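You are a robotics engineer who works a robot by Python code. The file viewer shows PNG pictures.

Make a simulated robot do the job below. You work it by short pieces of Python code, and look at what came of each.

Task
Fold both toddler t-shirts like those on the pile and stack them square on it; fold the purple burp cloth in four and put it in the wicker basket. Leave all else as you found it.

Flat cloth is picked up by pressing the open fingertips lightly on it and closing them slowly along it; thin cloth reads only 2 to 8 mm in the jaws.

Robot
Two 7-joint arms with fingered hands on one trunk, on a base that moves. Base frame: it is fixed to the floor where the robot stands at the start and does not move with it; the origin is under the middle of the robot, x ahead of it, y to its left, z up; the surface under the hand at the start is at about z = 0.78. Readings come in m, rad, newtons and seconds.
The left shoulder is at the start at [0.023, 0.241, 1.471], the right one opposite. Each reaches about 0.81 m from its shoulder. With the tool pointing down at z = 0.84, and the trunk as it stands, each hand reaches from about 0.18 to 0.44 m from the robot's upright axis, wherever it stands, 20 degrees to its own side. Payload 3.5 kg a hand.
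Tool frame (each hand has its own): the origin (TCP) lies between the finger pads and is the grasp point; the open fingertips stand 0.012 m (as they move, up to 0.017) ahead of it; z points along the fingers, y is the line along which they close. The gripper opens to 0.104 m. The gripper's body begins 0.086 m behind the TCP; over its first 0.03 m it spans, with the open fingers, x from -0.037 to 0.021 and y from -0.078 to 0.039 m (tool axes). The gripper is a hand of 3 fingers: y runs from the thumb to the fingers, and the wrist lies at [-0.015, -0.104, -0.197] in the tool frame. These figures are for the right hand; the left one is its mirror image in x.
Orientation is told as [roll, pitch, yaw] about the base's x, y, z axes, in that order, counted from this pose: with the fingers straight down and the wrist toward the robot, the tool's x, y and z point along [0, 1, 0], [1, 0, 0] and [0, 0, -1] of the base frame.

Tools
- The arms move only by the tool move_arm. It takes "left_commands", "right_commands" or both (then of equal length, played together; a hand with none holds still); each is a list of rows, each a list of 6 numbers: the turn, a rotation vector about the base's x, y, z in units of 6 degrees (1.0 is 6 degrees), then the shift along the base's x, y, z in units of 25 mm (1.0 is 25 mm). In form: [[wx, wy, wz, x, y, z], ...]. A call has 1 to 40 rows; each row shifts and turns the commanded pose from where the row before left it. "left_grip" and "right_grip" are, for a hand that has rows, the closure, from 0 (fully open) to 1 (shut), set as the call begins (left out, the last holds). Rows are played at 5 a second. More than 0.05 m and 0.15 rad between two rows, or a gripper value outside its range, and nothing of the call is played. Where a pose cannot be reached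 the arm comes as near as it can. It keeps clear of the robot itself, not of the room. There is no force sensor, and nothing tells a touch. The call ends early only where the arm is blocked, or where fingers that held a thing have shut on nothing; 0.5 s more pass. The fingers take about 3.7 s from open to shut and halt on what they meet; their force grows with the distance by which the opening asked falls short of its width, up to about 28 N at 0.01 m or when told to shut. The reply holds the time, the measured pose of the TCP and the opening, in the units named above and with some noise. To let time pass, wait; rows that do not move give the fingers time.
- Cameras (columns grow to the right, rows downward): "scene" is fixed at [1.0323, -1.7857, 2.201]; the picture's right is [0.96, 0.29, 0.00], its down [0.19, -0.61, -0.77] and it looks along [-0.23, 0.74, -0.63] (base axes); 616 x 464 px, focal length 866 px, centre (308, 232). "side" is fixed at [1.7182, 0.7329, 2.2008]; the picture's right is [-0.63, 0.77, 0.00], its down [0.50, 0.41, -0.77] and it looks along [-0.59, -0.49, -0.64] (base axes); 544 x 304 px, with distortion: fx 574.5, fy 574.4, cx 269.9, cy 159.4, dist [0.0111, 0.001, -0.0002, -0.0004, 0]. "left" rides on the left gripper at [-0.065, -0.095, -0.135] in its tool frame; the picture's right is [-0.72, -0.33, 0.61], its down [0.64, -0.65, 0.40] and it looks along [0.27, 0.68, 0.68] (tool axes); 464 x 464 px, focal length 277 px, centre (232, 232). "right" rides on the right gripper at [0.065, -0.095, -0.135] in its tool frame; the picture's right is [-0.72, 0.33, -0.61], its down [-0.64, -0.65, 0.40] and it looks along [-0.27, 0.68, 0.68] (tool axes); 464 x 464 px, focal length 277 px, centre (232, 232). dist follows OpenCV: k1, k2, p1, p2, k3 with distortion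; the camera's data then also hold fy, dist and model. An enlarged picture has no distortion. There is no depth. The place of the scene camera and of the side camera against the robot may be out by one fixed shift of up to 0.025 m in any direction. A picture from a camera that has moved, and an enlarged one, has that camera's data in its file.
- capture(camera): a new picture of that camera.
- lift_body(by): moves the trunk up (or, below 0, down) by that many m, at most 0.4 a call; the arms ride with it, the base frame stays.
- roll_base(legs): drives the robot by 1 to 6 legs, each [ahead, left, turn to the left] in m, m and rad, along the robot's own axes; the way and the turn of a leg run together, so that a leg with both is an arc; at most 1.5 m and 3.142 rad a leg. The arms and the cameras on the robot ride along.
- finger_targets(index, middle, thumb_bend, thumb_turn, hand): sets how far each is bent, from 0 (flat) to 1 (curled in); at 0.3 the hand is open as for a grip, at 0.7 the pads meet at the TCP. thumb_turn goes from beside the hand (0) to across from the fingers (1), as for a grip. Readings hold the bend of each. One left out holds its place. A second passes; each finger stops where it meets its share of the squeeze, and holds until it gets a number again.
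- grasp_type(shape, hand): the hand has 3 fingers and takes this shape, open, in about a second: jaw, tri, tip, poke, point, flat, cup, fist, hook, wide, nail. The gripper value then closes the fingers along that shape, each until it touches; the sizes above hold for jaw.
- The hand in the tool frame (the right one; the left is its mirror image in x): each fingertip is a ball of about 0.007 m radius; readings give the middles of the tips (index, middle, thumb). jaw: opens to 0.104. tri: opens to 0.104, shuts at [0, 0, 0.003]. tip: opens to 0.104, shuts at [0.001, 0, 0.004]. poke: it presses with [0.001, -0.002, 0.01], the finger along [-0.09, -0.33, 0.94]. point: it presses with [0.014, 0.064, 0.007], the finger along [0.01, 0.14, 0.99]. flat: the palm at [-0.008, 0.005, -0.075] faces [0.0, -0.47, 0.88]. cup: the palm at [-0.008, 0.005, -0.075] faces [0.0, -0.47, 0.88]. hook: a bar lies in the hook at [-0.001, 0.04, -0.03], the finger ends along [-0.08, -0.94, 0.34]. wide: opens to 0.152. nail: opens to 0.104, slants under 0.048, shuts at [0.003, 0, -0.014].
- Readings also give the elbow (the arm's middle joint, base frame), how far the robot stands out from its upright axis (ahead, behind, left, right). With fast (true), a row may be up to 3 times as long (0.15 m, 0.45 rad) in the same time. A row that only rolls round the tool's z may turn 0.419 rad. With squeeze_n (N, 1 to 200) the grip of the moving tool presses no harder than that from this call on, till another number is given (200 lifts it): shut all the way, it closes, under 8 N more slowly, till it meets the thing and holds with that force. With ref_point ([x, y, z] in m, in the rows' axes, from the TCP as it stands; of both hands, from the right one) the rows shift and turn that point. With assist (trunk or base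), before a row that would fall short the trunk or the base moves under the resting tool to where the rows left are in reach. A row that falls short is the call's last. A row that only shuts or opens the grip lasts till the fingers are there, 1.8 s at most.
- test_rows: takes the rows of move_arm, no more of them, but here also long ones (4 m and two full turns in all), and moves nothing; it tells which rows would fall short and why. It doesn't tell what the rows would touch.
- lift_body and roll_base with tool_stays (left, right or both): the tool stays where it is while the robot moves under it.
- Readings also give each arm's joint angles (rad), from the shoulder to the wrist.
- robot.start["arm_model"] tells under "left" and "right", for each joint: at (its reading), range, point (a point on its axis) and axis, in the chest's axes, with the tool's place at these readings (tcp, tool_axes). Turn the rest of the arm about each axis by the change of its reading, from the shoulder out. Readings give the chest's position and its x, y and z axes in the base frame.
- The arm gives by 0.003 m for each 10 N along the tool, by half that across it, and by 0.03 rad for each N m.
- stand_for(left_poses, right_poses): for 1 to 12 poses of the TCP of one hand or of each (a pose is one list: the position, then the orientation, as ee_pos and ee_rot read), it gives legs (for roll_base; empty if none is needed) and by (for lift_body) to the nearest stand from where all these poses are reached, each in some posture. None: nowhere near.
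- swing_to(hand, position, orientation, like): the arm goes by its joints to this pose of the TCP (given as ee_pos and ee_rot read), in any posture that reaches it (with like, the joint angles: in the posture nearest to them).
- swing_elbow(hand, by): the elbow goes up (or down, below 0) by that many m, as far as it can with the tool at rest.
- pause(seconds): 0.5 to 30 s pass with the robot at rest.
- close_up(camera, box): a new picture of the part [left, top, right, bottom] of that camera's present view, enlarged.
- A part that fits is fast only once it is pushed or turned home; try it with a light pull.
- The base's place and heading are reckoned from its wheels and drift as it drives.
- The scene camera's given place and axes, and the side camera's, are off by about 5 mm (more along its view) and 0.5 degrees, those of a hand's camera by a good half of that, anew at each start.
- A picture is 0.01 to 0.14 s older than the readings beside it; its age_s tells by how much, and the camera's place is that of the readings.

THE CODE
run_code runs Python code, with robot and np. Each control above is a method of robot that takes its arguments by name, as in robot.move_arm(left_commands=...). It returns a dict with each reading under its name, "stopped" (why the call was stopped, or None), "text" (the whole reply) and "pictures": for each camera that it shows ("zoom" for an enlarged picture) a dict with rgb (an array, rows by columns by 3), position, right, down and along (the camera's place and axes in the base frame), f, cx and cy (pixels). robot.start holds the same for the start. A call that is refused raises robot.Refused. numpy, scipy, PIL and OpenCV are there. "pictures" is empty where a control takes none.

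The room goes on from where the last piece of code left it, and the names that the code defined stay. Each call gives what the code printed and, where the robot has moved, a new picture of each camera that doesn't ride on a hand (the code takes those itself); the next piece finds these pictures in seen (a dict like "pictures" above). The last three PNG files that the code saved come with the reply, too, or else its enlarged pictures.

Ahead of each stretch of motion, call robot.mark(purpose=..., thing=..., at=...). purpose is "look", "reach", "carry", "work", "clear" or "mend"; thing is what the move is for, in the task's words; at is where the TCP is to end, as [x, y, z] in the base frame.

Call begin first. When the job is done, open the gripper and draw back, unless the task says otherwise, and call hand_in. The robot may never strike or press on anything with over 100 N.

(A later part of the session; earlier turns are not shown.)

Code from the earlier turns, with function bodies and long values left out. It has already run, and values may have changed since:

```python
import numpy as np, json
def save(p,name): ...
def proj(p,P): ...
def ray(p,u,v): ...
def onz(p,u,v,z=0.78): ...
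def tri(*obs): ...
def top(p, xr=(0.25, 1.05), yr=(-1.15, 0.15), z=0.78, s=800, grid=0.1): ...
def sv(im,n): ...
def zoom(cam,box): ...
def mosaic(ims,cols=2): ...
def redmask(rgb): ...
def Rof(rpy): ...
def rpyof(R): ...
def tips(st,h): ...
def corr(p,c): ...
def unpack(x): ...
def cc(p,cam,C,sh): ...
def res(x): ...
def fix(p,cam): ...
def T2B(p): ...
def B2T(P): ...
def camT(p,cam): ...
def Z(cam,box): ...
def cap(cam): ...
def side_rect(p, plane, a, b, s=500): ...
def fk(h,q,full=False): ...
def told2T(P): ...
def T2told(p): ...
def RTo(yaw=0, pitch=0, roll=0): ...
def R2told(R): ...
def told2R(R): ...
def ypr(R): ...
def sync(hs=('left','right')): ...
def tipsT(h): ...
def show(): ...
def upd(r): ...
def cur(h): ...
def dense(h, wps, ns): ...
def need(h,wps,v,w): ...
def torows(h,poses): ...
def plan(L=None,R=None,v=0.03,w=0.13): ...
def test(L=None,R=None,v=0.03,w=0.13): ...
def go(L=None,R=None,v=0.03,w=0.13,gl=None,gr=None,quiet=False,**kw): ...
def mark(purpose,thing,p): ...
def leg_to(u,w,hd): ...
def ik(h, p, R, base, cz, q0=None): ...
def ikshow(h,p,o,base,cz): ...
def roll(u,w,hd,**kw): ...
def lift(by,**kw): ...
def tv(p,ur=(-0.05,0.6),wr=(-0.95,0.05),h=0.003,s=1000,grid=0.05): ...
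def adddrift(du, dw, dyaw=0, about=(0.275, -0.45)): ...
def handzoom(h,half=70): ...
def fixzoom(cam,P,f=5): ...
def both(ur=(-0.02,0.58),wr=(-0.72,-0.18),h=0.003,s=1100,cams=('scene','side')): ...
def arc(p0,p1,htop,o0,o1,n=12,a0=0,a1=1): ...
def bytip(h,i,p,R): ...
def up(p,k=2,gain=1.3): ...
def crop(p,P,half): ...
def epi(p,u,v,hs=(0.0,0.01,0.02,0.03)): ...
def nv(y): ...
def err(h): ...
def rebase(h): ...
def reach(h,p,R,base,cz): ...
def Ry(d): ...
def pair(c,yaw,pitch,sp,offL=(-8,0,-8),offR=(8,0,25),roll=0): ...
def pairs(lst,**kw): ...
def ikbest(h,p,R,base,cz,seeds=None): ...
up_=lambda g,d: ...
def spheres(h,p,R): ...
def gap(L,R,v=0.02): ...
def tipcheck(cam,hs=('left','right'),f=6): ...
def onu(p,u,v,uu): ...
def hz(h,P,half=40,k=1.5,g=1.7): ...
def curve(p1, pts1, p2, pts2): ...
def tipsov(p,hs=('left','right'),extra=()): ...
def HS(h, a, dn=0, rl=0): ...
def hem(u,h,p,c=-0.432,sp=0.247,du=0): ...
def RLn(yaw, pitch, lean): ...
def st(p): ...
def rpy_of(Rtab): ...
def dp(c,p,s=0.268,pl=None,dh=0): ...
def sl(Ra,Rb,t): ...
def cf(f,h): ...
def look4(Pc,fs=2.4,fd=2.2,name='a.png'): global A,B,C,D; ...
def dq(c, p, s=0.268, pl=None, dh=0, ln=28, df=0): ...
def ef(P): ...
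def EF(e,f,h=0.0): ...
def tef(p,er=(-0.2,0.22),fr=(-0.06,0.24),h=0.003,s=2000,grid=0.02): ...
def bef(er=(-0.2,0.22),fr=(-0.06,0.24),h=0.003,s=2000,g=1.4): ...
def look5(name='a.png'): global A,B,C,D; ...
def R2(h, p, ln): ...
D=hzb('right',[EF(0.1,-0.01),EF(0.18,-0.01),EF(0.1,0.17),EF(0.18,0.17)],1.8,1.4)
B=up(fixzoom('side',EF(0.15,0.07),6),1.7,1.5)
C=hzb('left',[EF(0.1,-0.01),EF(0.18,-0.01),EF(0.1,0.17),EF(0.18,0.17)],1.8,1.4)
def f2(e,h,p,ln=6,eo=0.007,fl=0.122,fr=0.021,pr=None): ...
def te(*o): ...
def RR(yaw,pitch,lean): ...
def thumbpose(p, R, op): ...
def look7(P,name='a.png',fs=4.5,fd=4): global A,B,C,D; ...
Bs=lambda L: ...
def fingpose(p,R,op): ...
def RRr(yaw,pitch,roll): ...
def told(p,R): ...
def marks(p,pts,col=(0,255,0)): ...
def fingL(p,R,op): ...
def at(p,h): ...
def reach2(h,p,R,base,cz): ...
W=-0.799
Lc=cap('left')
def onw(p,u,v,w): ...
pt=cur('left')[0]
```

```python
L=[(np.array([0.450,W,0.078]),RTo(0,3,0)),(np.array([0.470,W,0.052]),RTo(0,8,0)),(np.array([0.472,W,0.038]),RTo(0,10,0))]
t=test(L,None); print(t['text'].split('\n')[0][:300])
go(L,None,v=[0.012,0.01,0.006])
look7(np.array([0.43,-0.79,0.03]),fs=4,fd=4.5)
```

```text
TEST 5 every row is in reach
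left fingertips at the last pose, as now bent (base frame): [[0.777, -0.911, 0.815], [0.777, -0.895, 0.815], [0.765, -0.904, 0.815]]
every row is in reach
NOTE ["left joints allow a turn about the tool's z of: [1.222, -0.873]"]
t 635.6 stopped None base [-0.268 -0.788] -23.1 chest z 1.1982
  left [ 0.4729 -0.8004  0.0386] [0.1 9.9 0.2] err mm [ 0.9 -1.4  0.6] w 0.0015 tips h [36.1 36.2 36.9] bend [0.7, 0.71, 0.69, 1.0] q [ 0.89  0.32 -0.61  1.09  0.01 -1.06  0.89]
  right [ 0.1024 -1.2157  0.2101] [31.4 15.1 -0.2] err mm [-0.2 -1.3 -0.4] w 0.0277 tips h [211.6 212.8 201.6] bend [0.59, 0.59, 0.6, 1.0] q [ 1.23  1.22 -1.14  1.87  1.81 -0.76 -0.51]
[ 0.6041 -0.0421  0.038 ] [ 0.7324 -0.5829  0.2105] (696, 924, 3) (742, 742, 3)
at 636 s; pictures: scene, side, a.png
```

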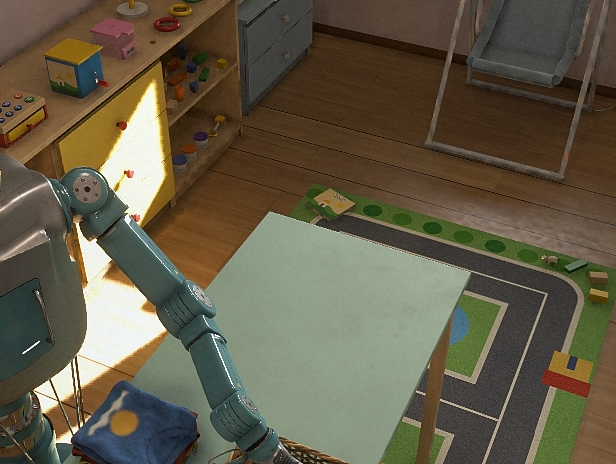

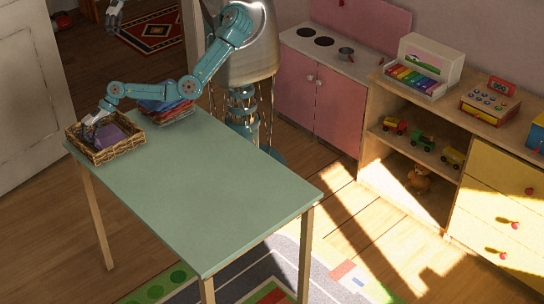

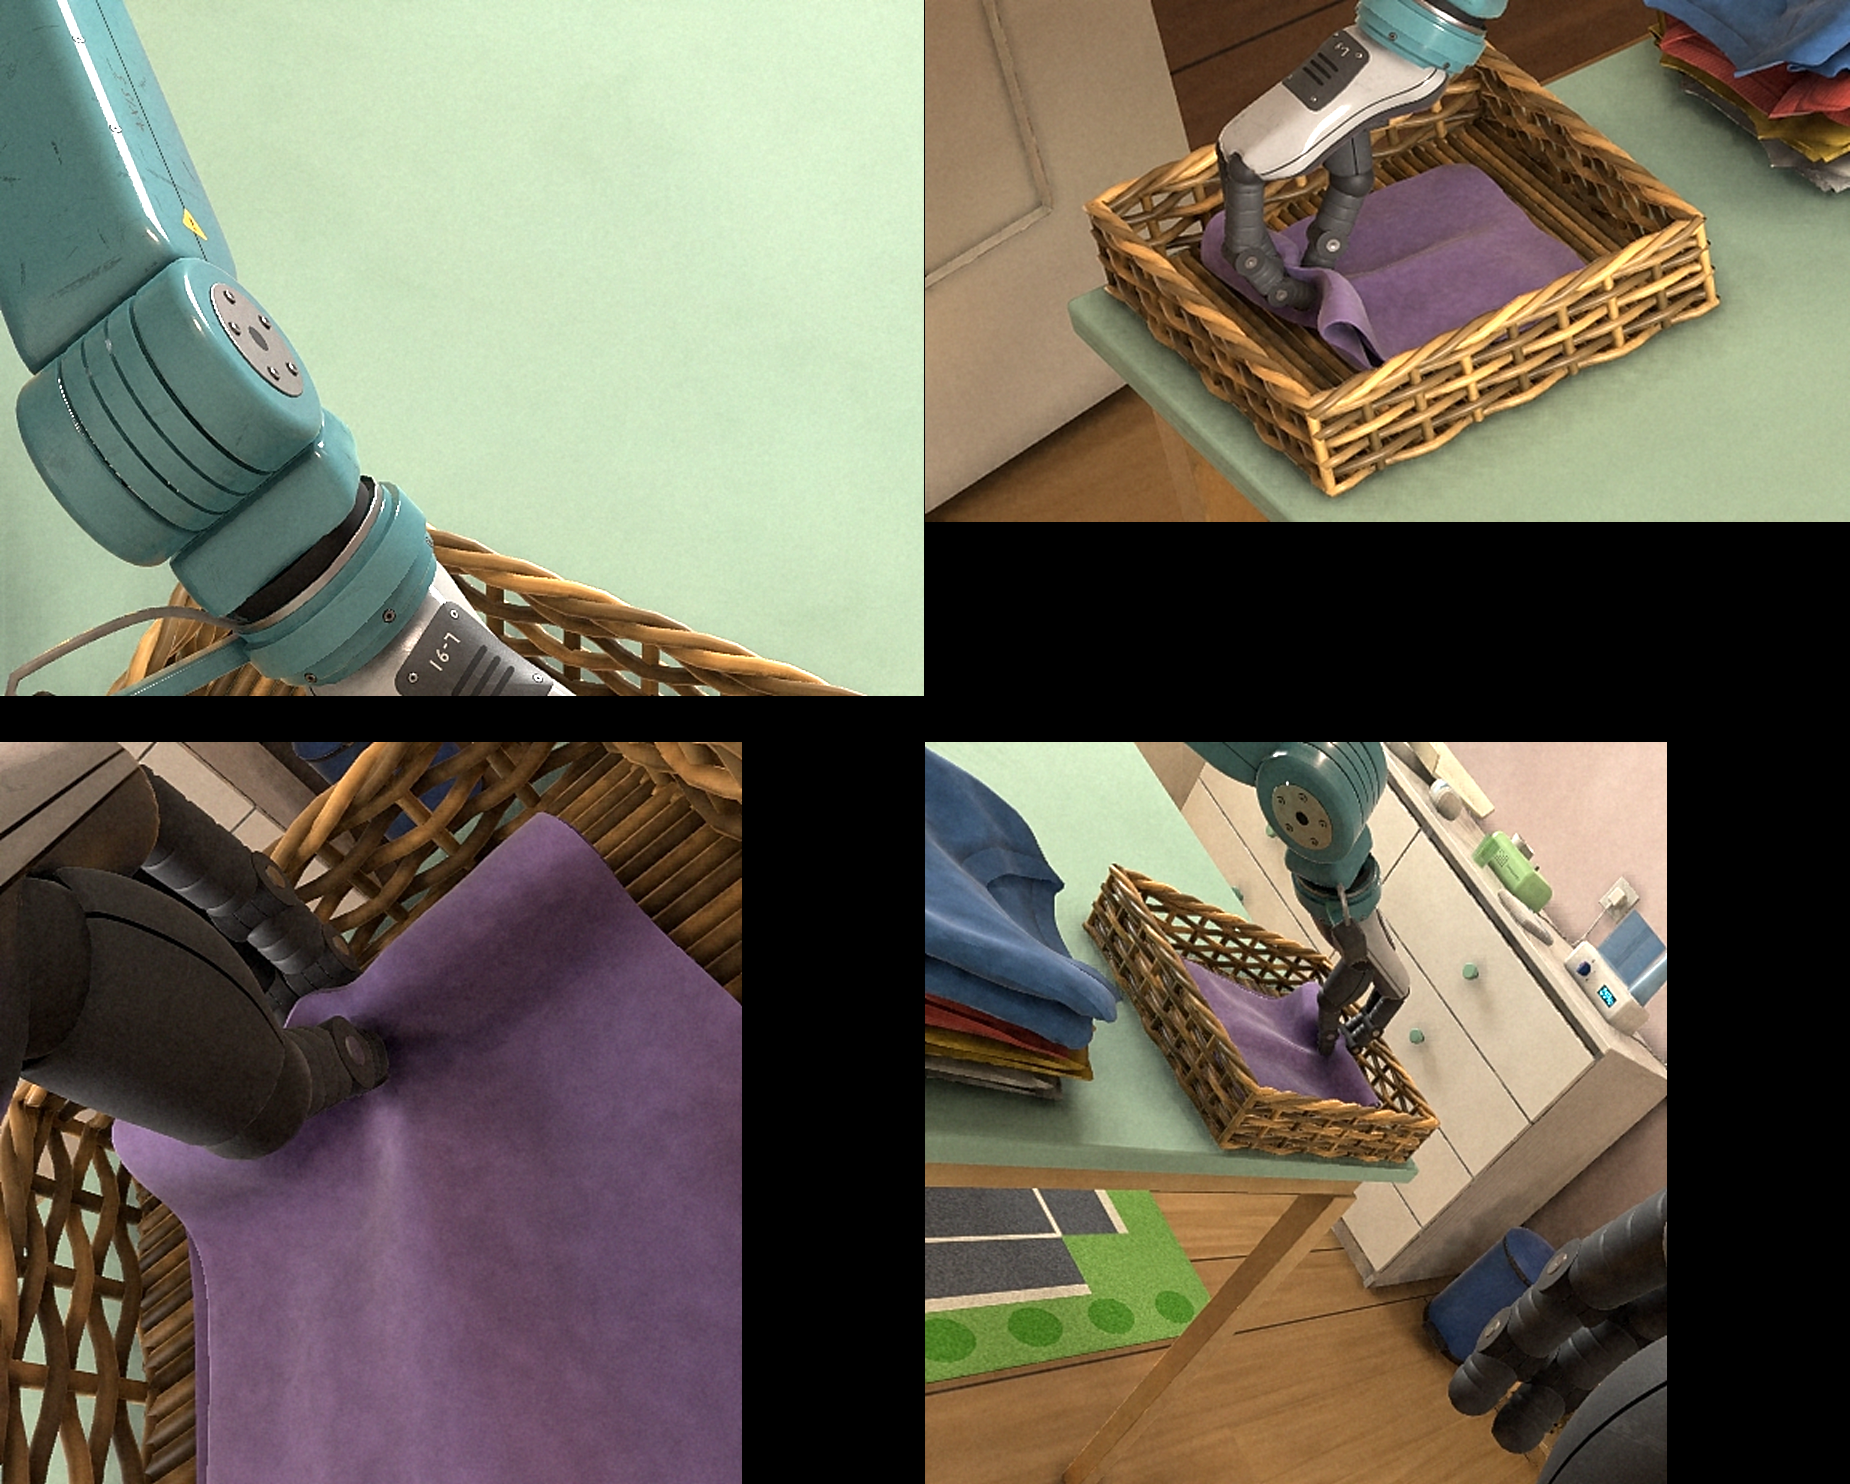

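```python
mark('clear','purple burp cloth',np.array([0.42,W,0.2]))
go([(np.array([0.471,W,0.046]),RTo(0,10,0))],None,v=0.0012,gl=0.68)
look7(np.array([0.43,-0.79,0.03]),fs=4,fd=4.5)
```

```text
NOTE ["left joints allow a turn about the tool's z of: [1.396, -0.873]"]
t 637.4 stopped None base [-0.268 -0.788] -23.1 chest z 1.1978
  left [ 0.4718 -0.7999  0.0459] [0.1 9.9 0.2] err mm [ 0.8 -0.9 -0.1] w 0.0336 tips h [46.6 46.1 38.6] bend [0.57, 0.57, 0.57, 1.0] q [ 0.9   0.34 -0.64  1.12  0.03 -1.09  0.91]
  right [ 0.1024 -1.2157  0.2101] [31.4 15.1 -0.2] err mm [-0.2 -1.3 -0.4] w 0.0277 tips h [211.6 212.8 201.6] bend [0.59, 0.59, 0.6, 1.0] q [ 1.23  1.22 -1.14  1.87  1.81 -0.76 -0.51]
[ 0.6035 -0.0429  0.046 ] [ 0.7324 -0.5829  0.2105] (696, 924, 3) (742, 742, 3)
at 637 s; pictures: scene, side, a.png
```

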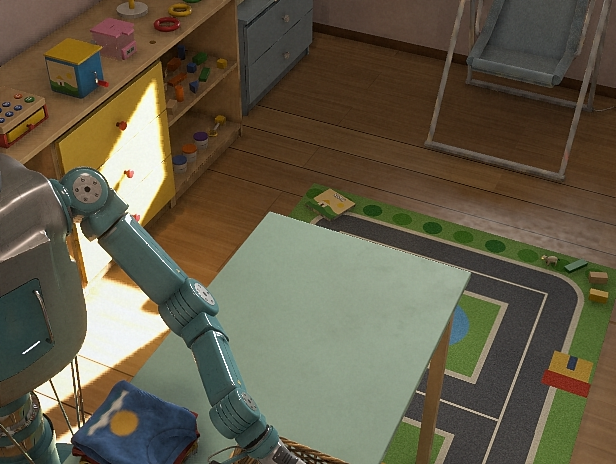

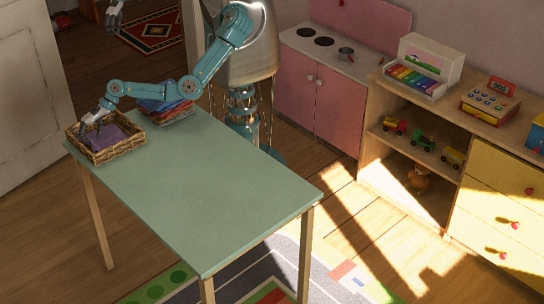

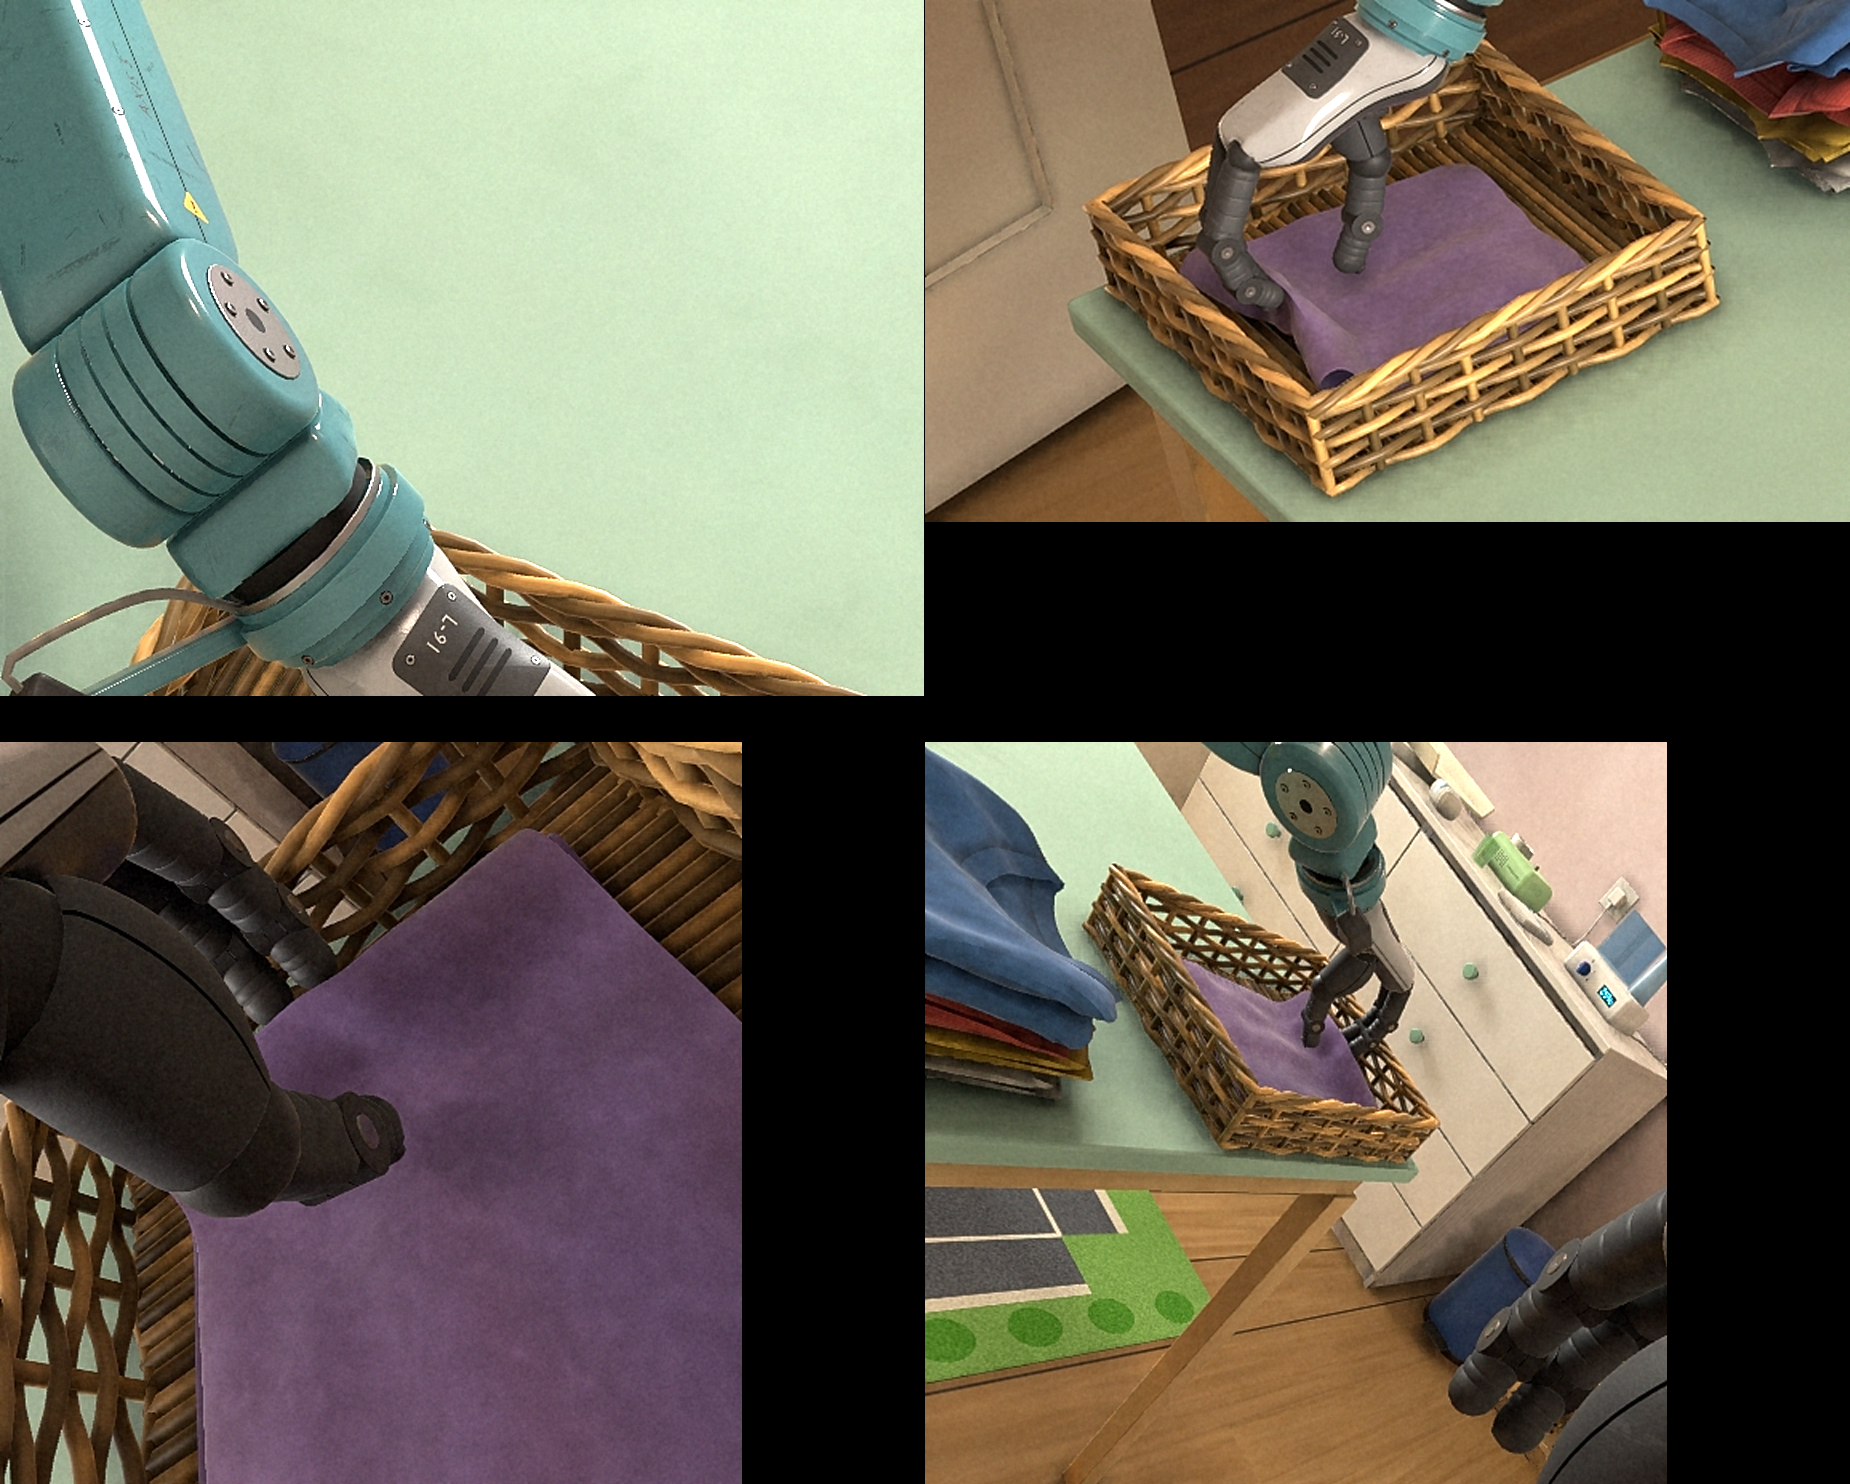

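```python
go([(np.array([0.473,W,0.062]),RTo(0,11,0)),(np.array([0.480,W,0.085]),RTo(0,13,0)),(np.array([0.470,W,0.125]),RTo(0,13,0))],None,v=[0.006,0.008,0.014],gl=0.5)
look7(np.array([0.43,-0.79,0.03]),fs=4,fd=4.5)
```

```text
NOTE ["left joints allow a turn about the tool's z of: [1.571, -1.047]"]
t 639.9 stopped None base [-0.268 -0.788] -23.1 chest z 1.1978
  left [ 0.4703 -0.8     0.1247] [ 0.2 12.9 -0.1] err mm [ 0.3 -1.  -0.3] w 0.0503 tips h [128.3 128.2 113.5] bend [0.5, 0.5, 0.52, 1.0] q [ 0.94  0.39 -0.6   1.34  0.05 -1.27  0.86]
  right [ 0.1024 -1.2156  0.2101] [31.4 15.1 -0.2] err mm [-0.2 -1.2 -0.4] w 0.0277 tips h [211.6 212.8 201.6] bend [0.59, 0.59, 0.6, 1.0] q [ 1.23  1.22 -1.14  1.87  1.81 -0.76 -0.51]
[ 0.6029 -0.0437  0.125 ] [ 0.7324 -0.5829  0.2105] (696, 924, 3) (742, 742, 3)
at 640 s; pictures: scene, side, a.png
```

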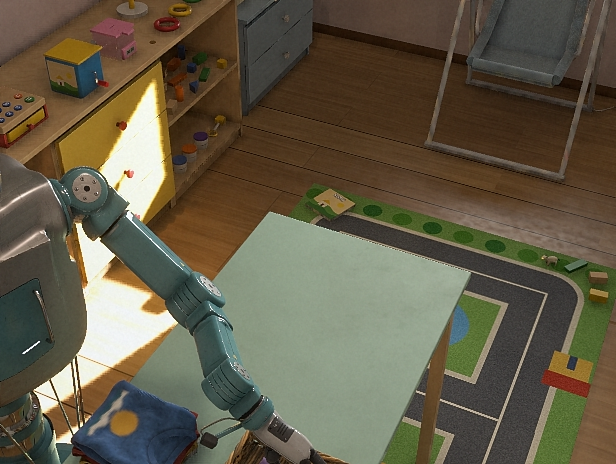

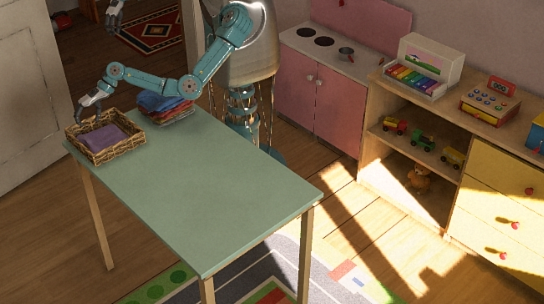

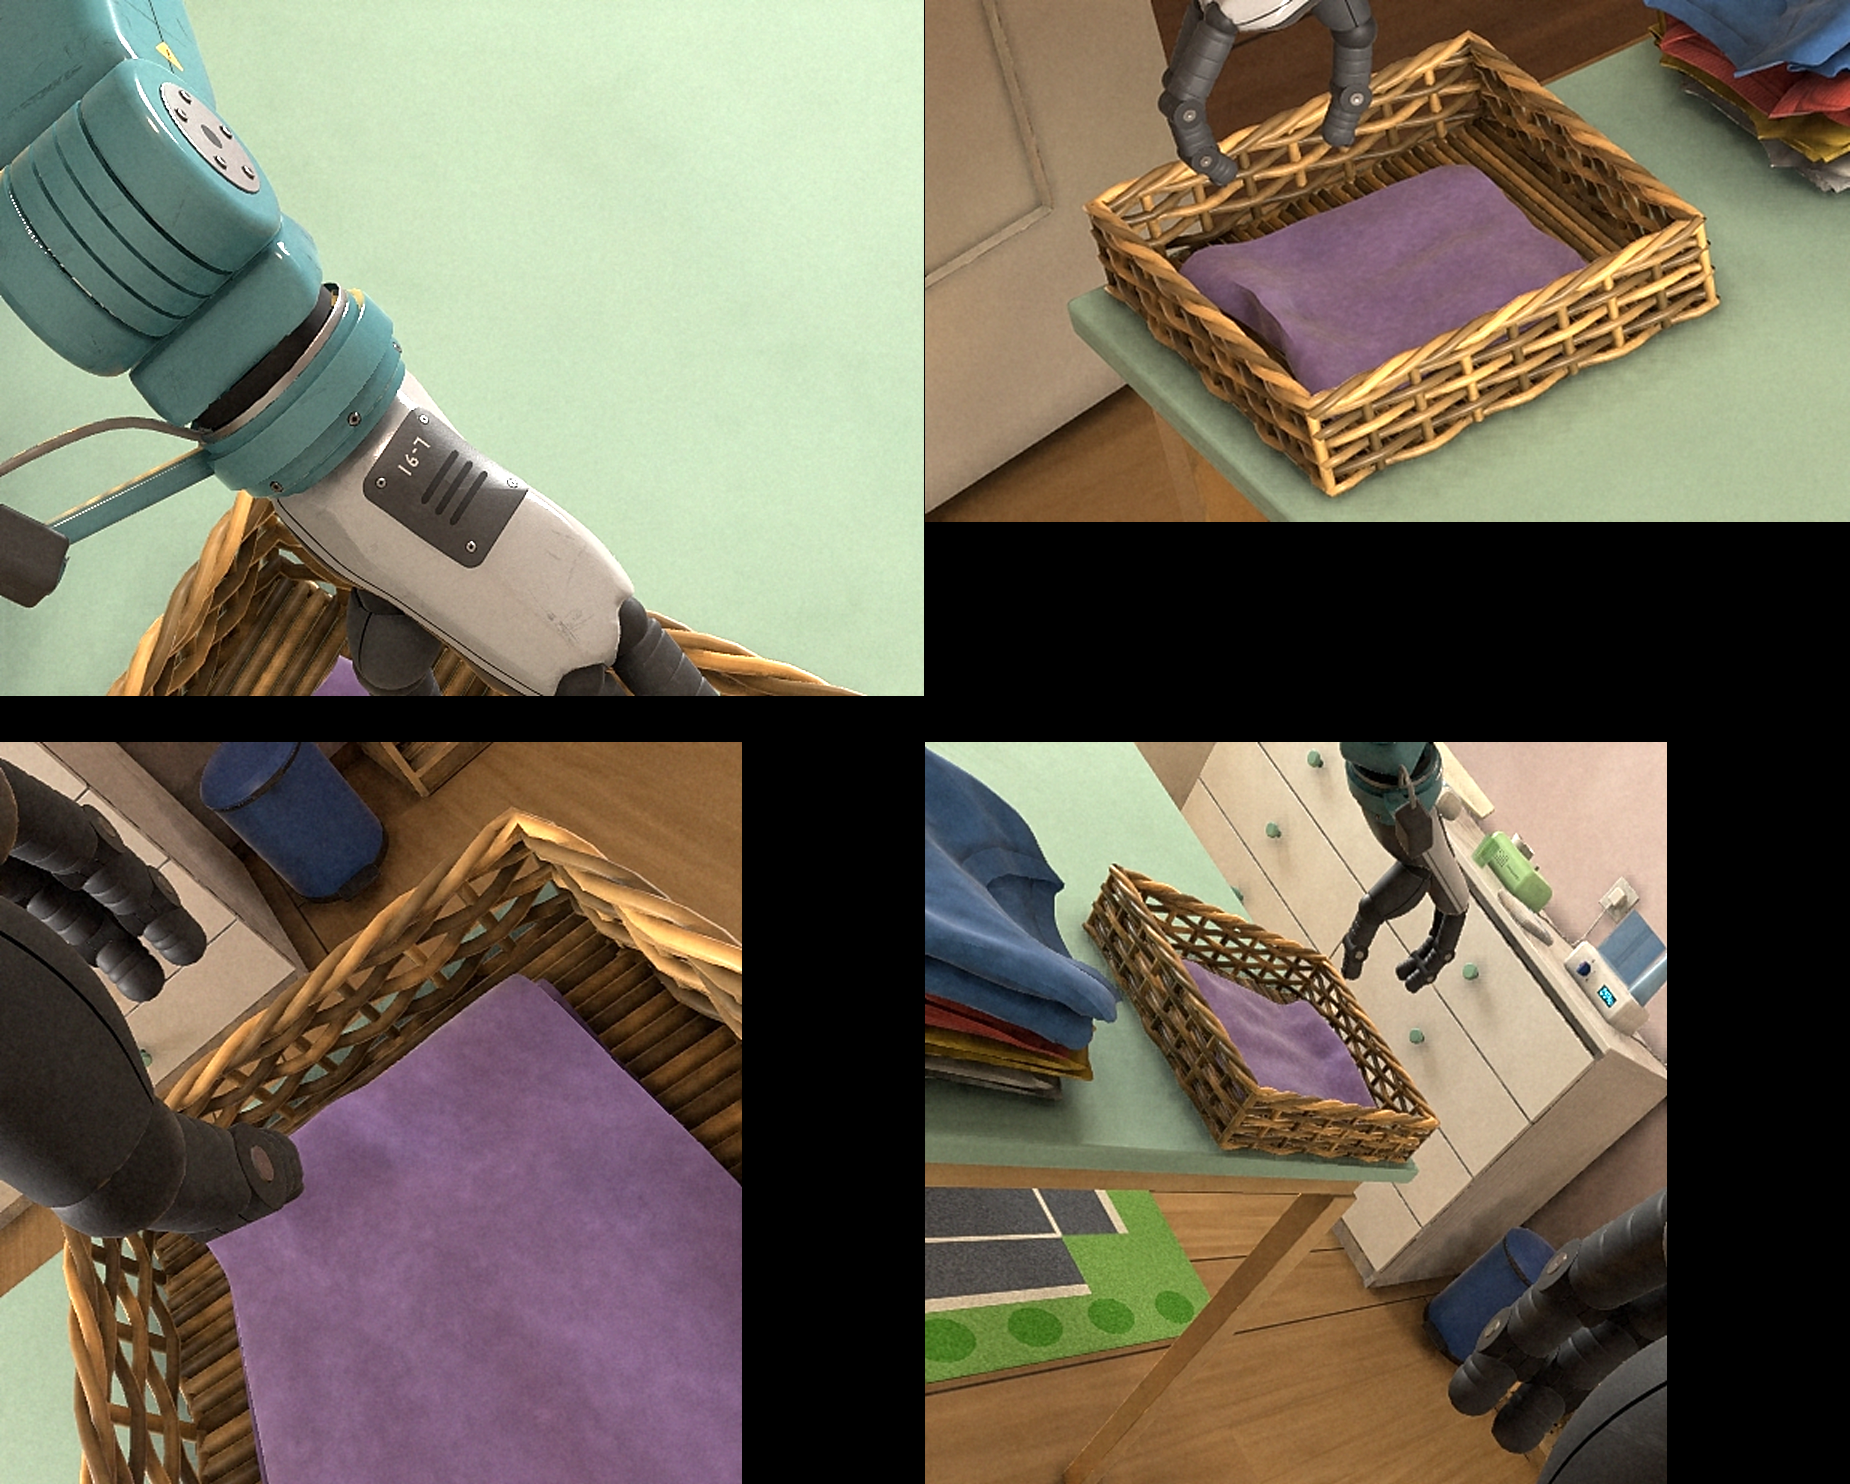

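```python
L=[(np.array([0.43,-0.77,0.19]),RTo(-3,14,0)),(np.array([0.34,-0.66,0.27]),RTo(-12,22,0))]
R=[cur('right'),cur('right')]
t=test(L,R); print(t['text'].split('\n')[0][:300])
if 'every row' in t['text']:
    mark('clear','purple burp cloth',L[-1][0])
    go(L,R,v=0.022,gl=0.0,gr=0.0)
    Lc=cap('left'); sv(up(Lc,2,1.5)['rgb'],'b.png')
    z=hz('left',np.array([0.42,-0.796,0.02]),110,3,1.6) ; sv(z['rgb'],'a.png')
```

```text
TEST 9 every row is in reach
left fingertips at the last pose, as now bent (base frame): [[0.687, -0.765, 1.057], [0.693, -0.749, 1.057], [0.63, -0.738, 1.033]]
right fingertips at the last pose, as now bent (base frame): [[0.364, -1.249, 0.991], [0.371, -1.265, 0.991], [0.328, -1.271, 0.98]]
every row is in reach
NOTE ["left joints allow a turn about the tool's z of: [4.014, -0.698]", "right joints allow a turn about the tool's z of: [2.967, -2.793]"]
t 642.7 stopped None base [-0.268 -0.788] -23.1 chest z 1.1988
  left [ 0.3402 -0.6609  0.2699] [-12.1  22.2   0. ] err mm [ 0.2 -0.9 -0.1] w 0.1035 tips h [289.7 288.2 245.3] bend [0.3, 0.3, 0.3, 0.97] q [ 0.49  1.   -0.12  2.31  0.51 -1.45  0.8 ]
  right [ 0.1023 -1.2156  0.21  ] [31.4 15.1 -0.2] err mm [-0.3 -1.3 -0.5] w 0.1026 tips h [221.  221.3 192.7] bend [0.32, 0.3, 0.33, 0.97] q [ 1.23  1.22 -1.14  1.87  1.81 -0.76 -0.51]
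at 643 s; pictures: scene, side, b.png, a.png
```

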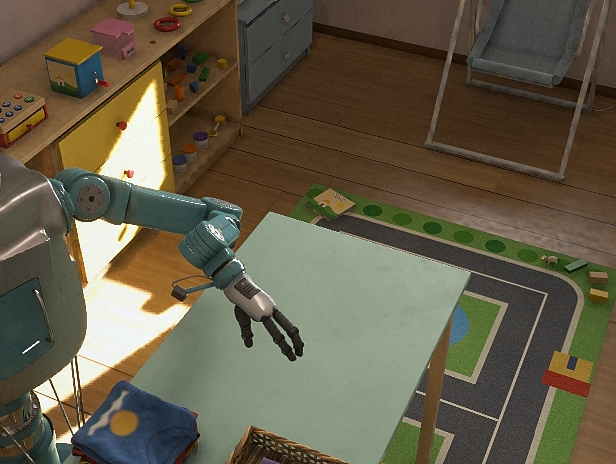

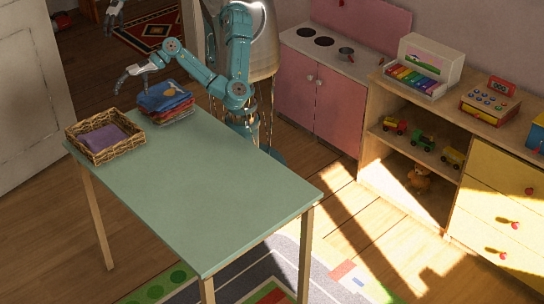

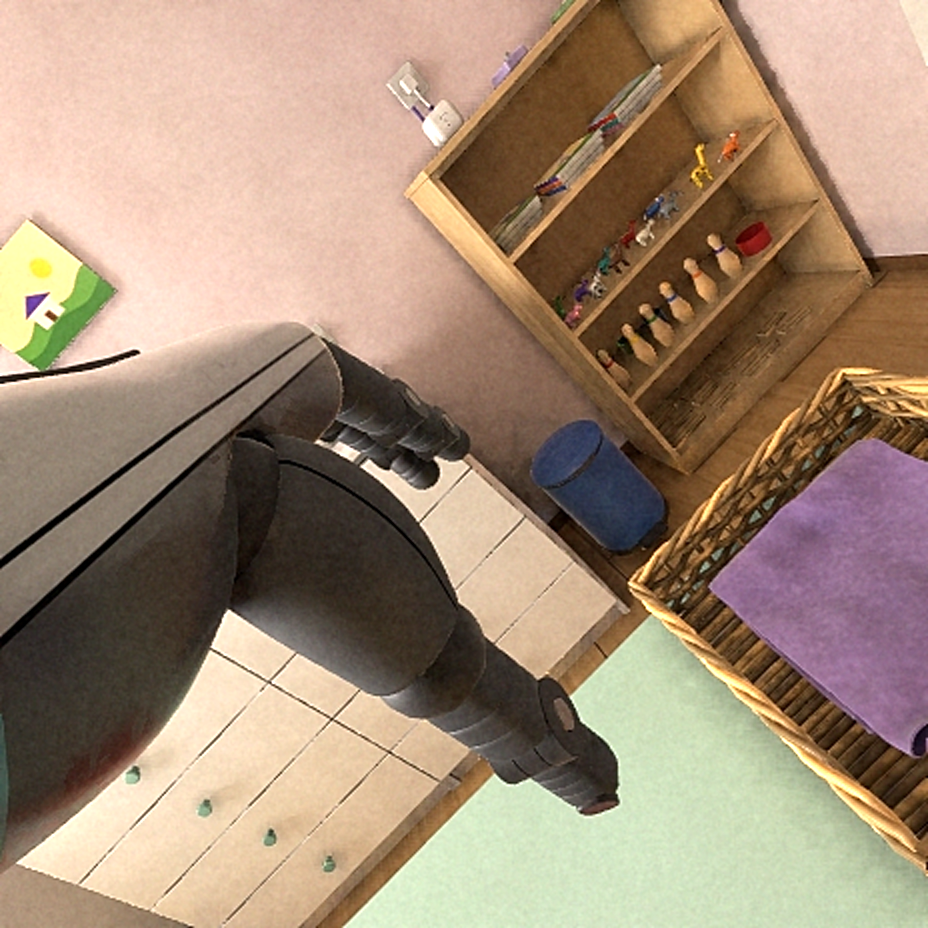

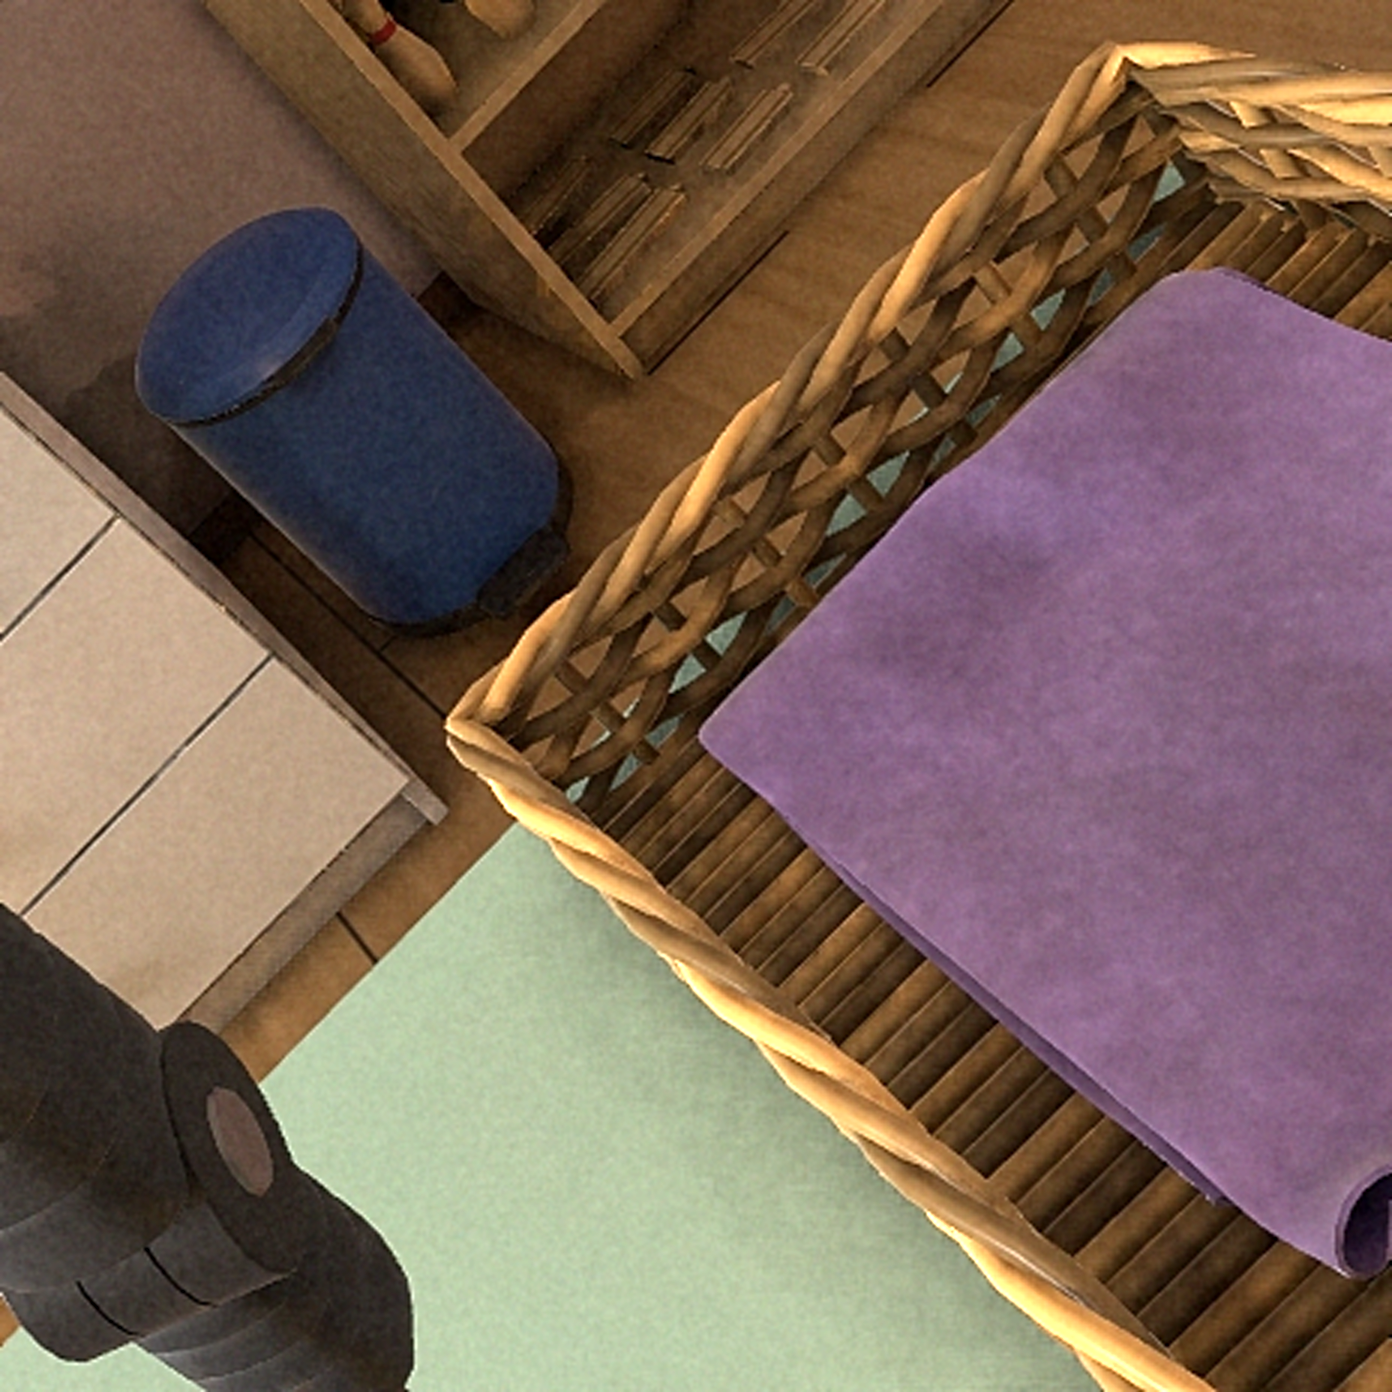

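```python
for nm,uv,h in [('bottom pair end',(1218,1205),0.009),('top pair end',(1350,1277),0.012),('fold left',(702,738),0.015),('fold right',(1215,268),0.012)]:
    print(nm,np.round(onz(z,*uv,h),4))
z1=up(Z('left',[404,320,464,380+0]),1.6,1.7)
z1=up(Z('left',[404,330,464,390]),1.6,1.7)
z2=hz('right',np.array([0.39,-0.83,0.02]),55,1.6,1.9)
z3=up(fixzoom('side',np.array([0.42,-0.796,0.03]),6),1.6,1.9)
z4=up(fixzoom('scene',np.array([0.36,-0.73,0.02]),8),1.4,2.2)
sv(mosaic([z1['rgb'],z2['rgb'],z3['rgb'],z4['rgb']]),'a.png')
```

```text
bottom pair end [ 0.3736 -0.7169  0.009 ]
top pair end [ 0.353  -0.7215  0.012 ]
fold left [ 0.5128 -0.722   0.015 ]
fold right [ 0.5098 -0.8816  0.012 ]
at 643 s; pictures: a.png
```

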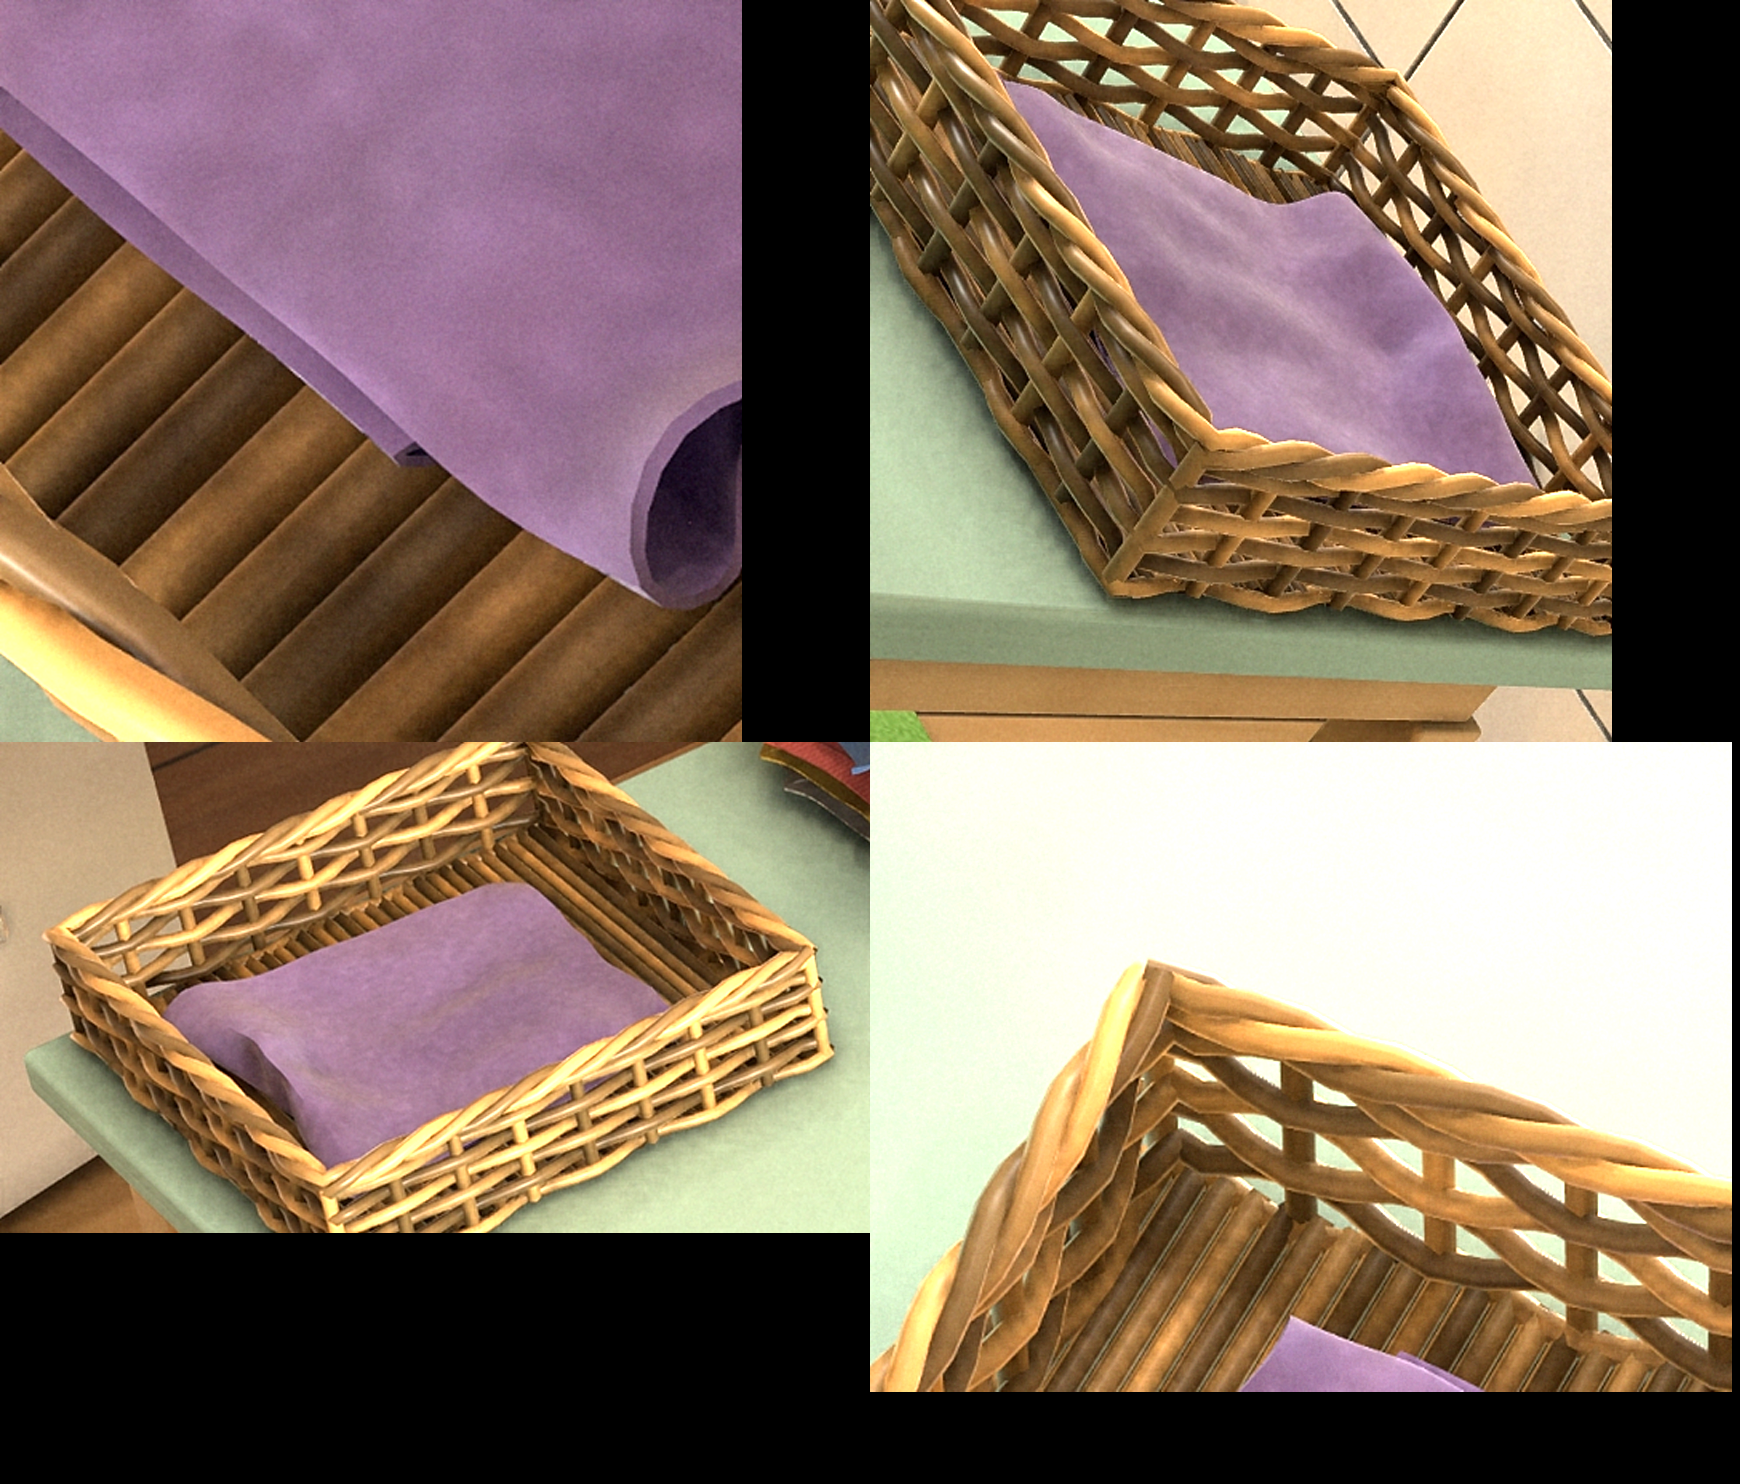

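```python
Ps=np.array([0.13,-0.796,0.06])
z1=up(fixzoom('scene',Ps,4),1.4,1.8); z2=up(fixzoom('side',Ps,6),1.6,1.7); z3=up(cap('right'),1.6,1.6)
sv(mosaic([z1['rgb'],z2['rgb'],z3['rgb']]),'a.png')
sv(both((-0.03,0.29),(-0.95,-0.64),0.085,2600),'b.png')
```

```text
at 643 s; pictures: a.png, b.png
```

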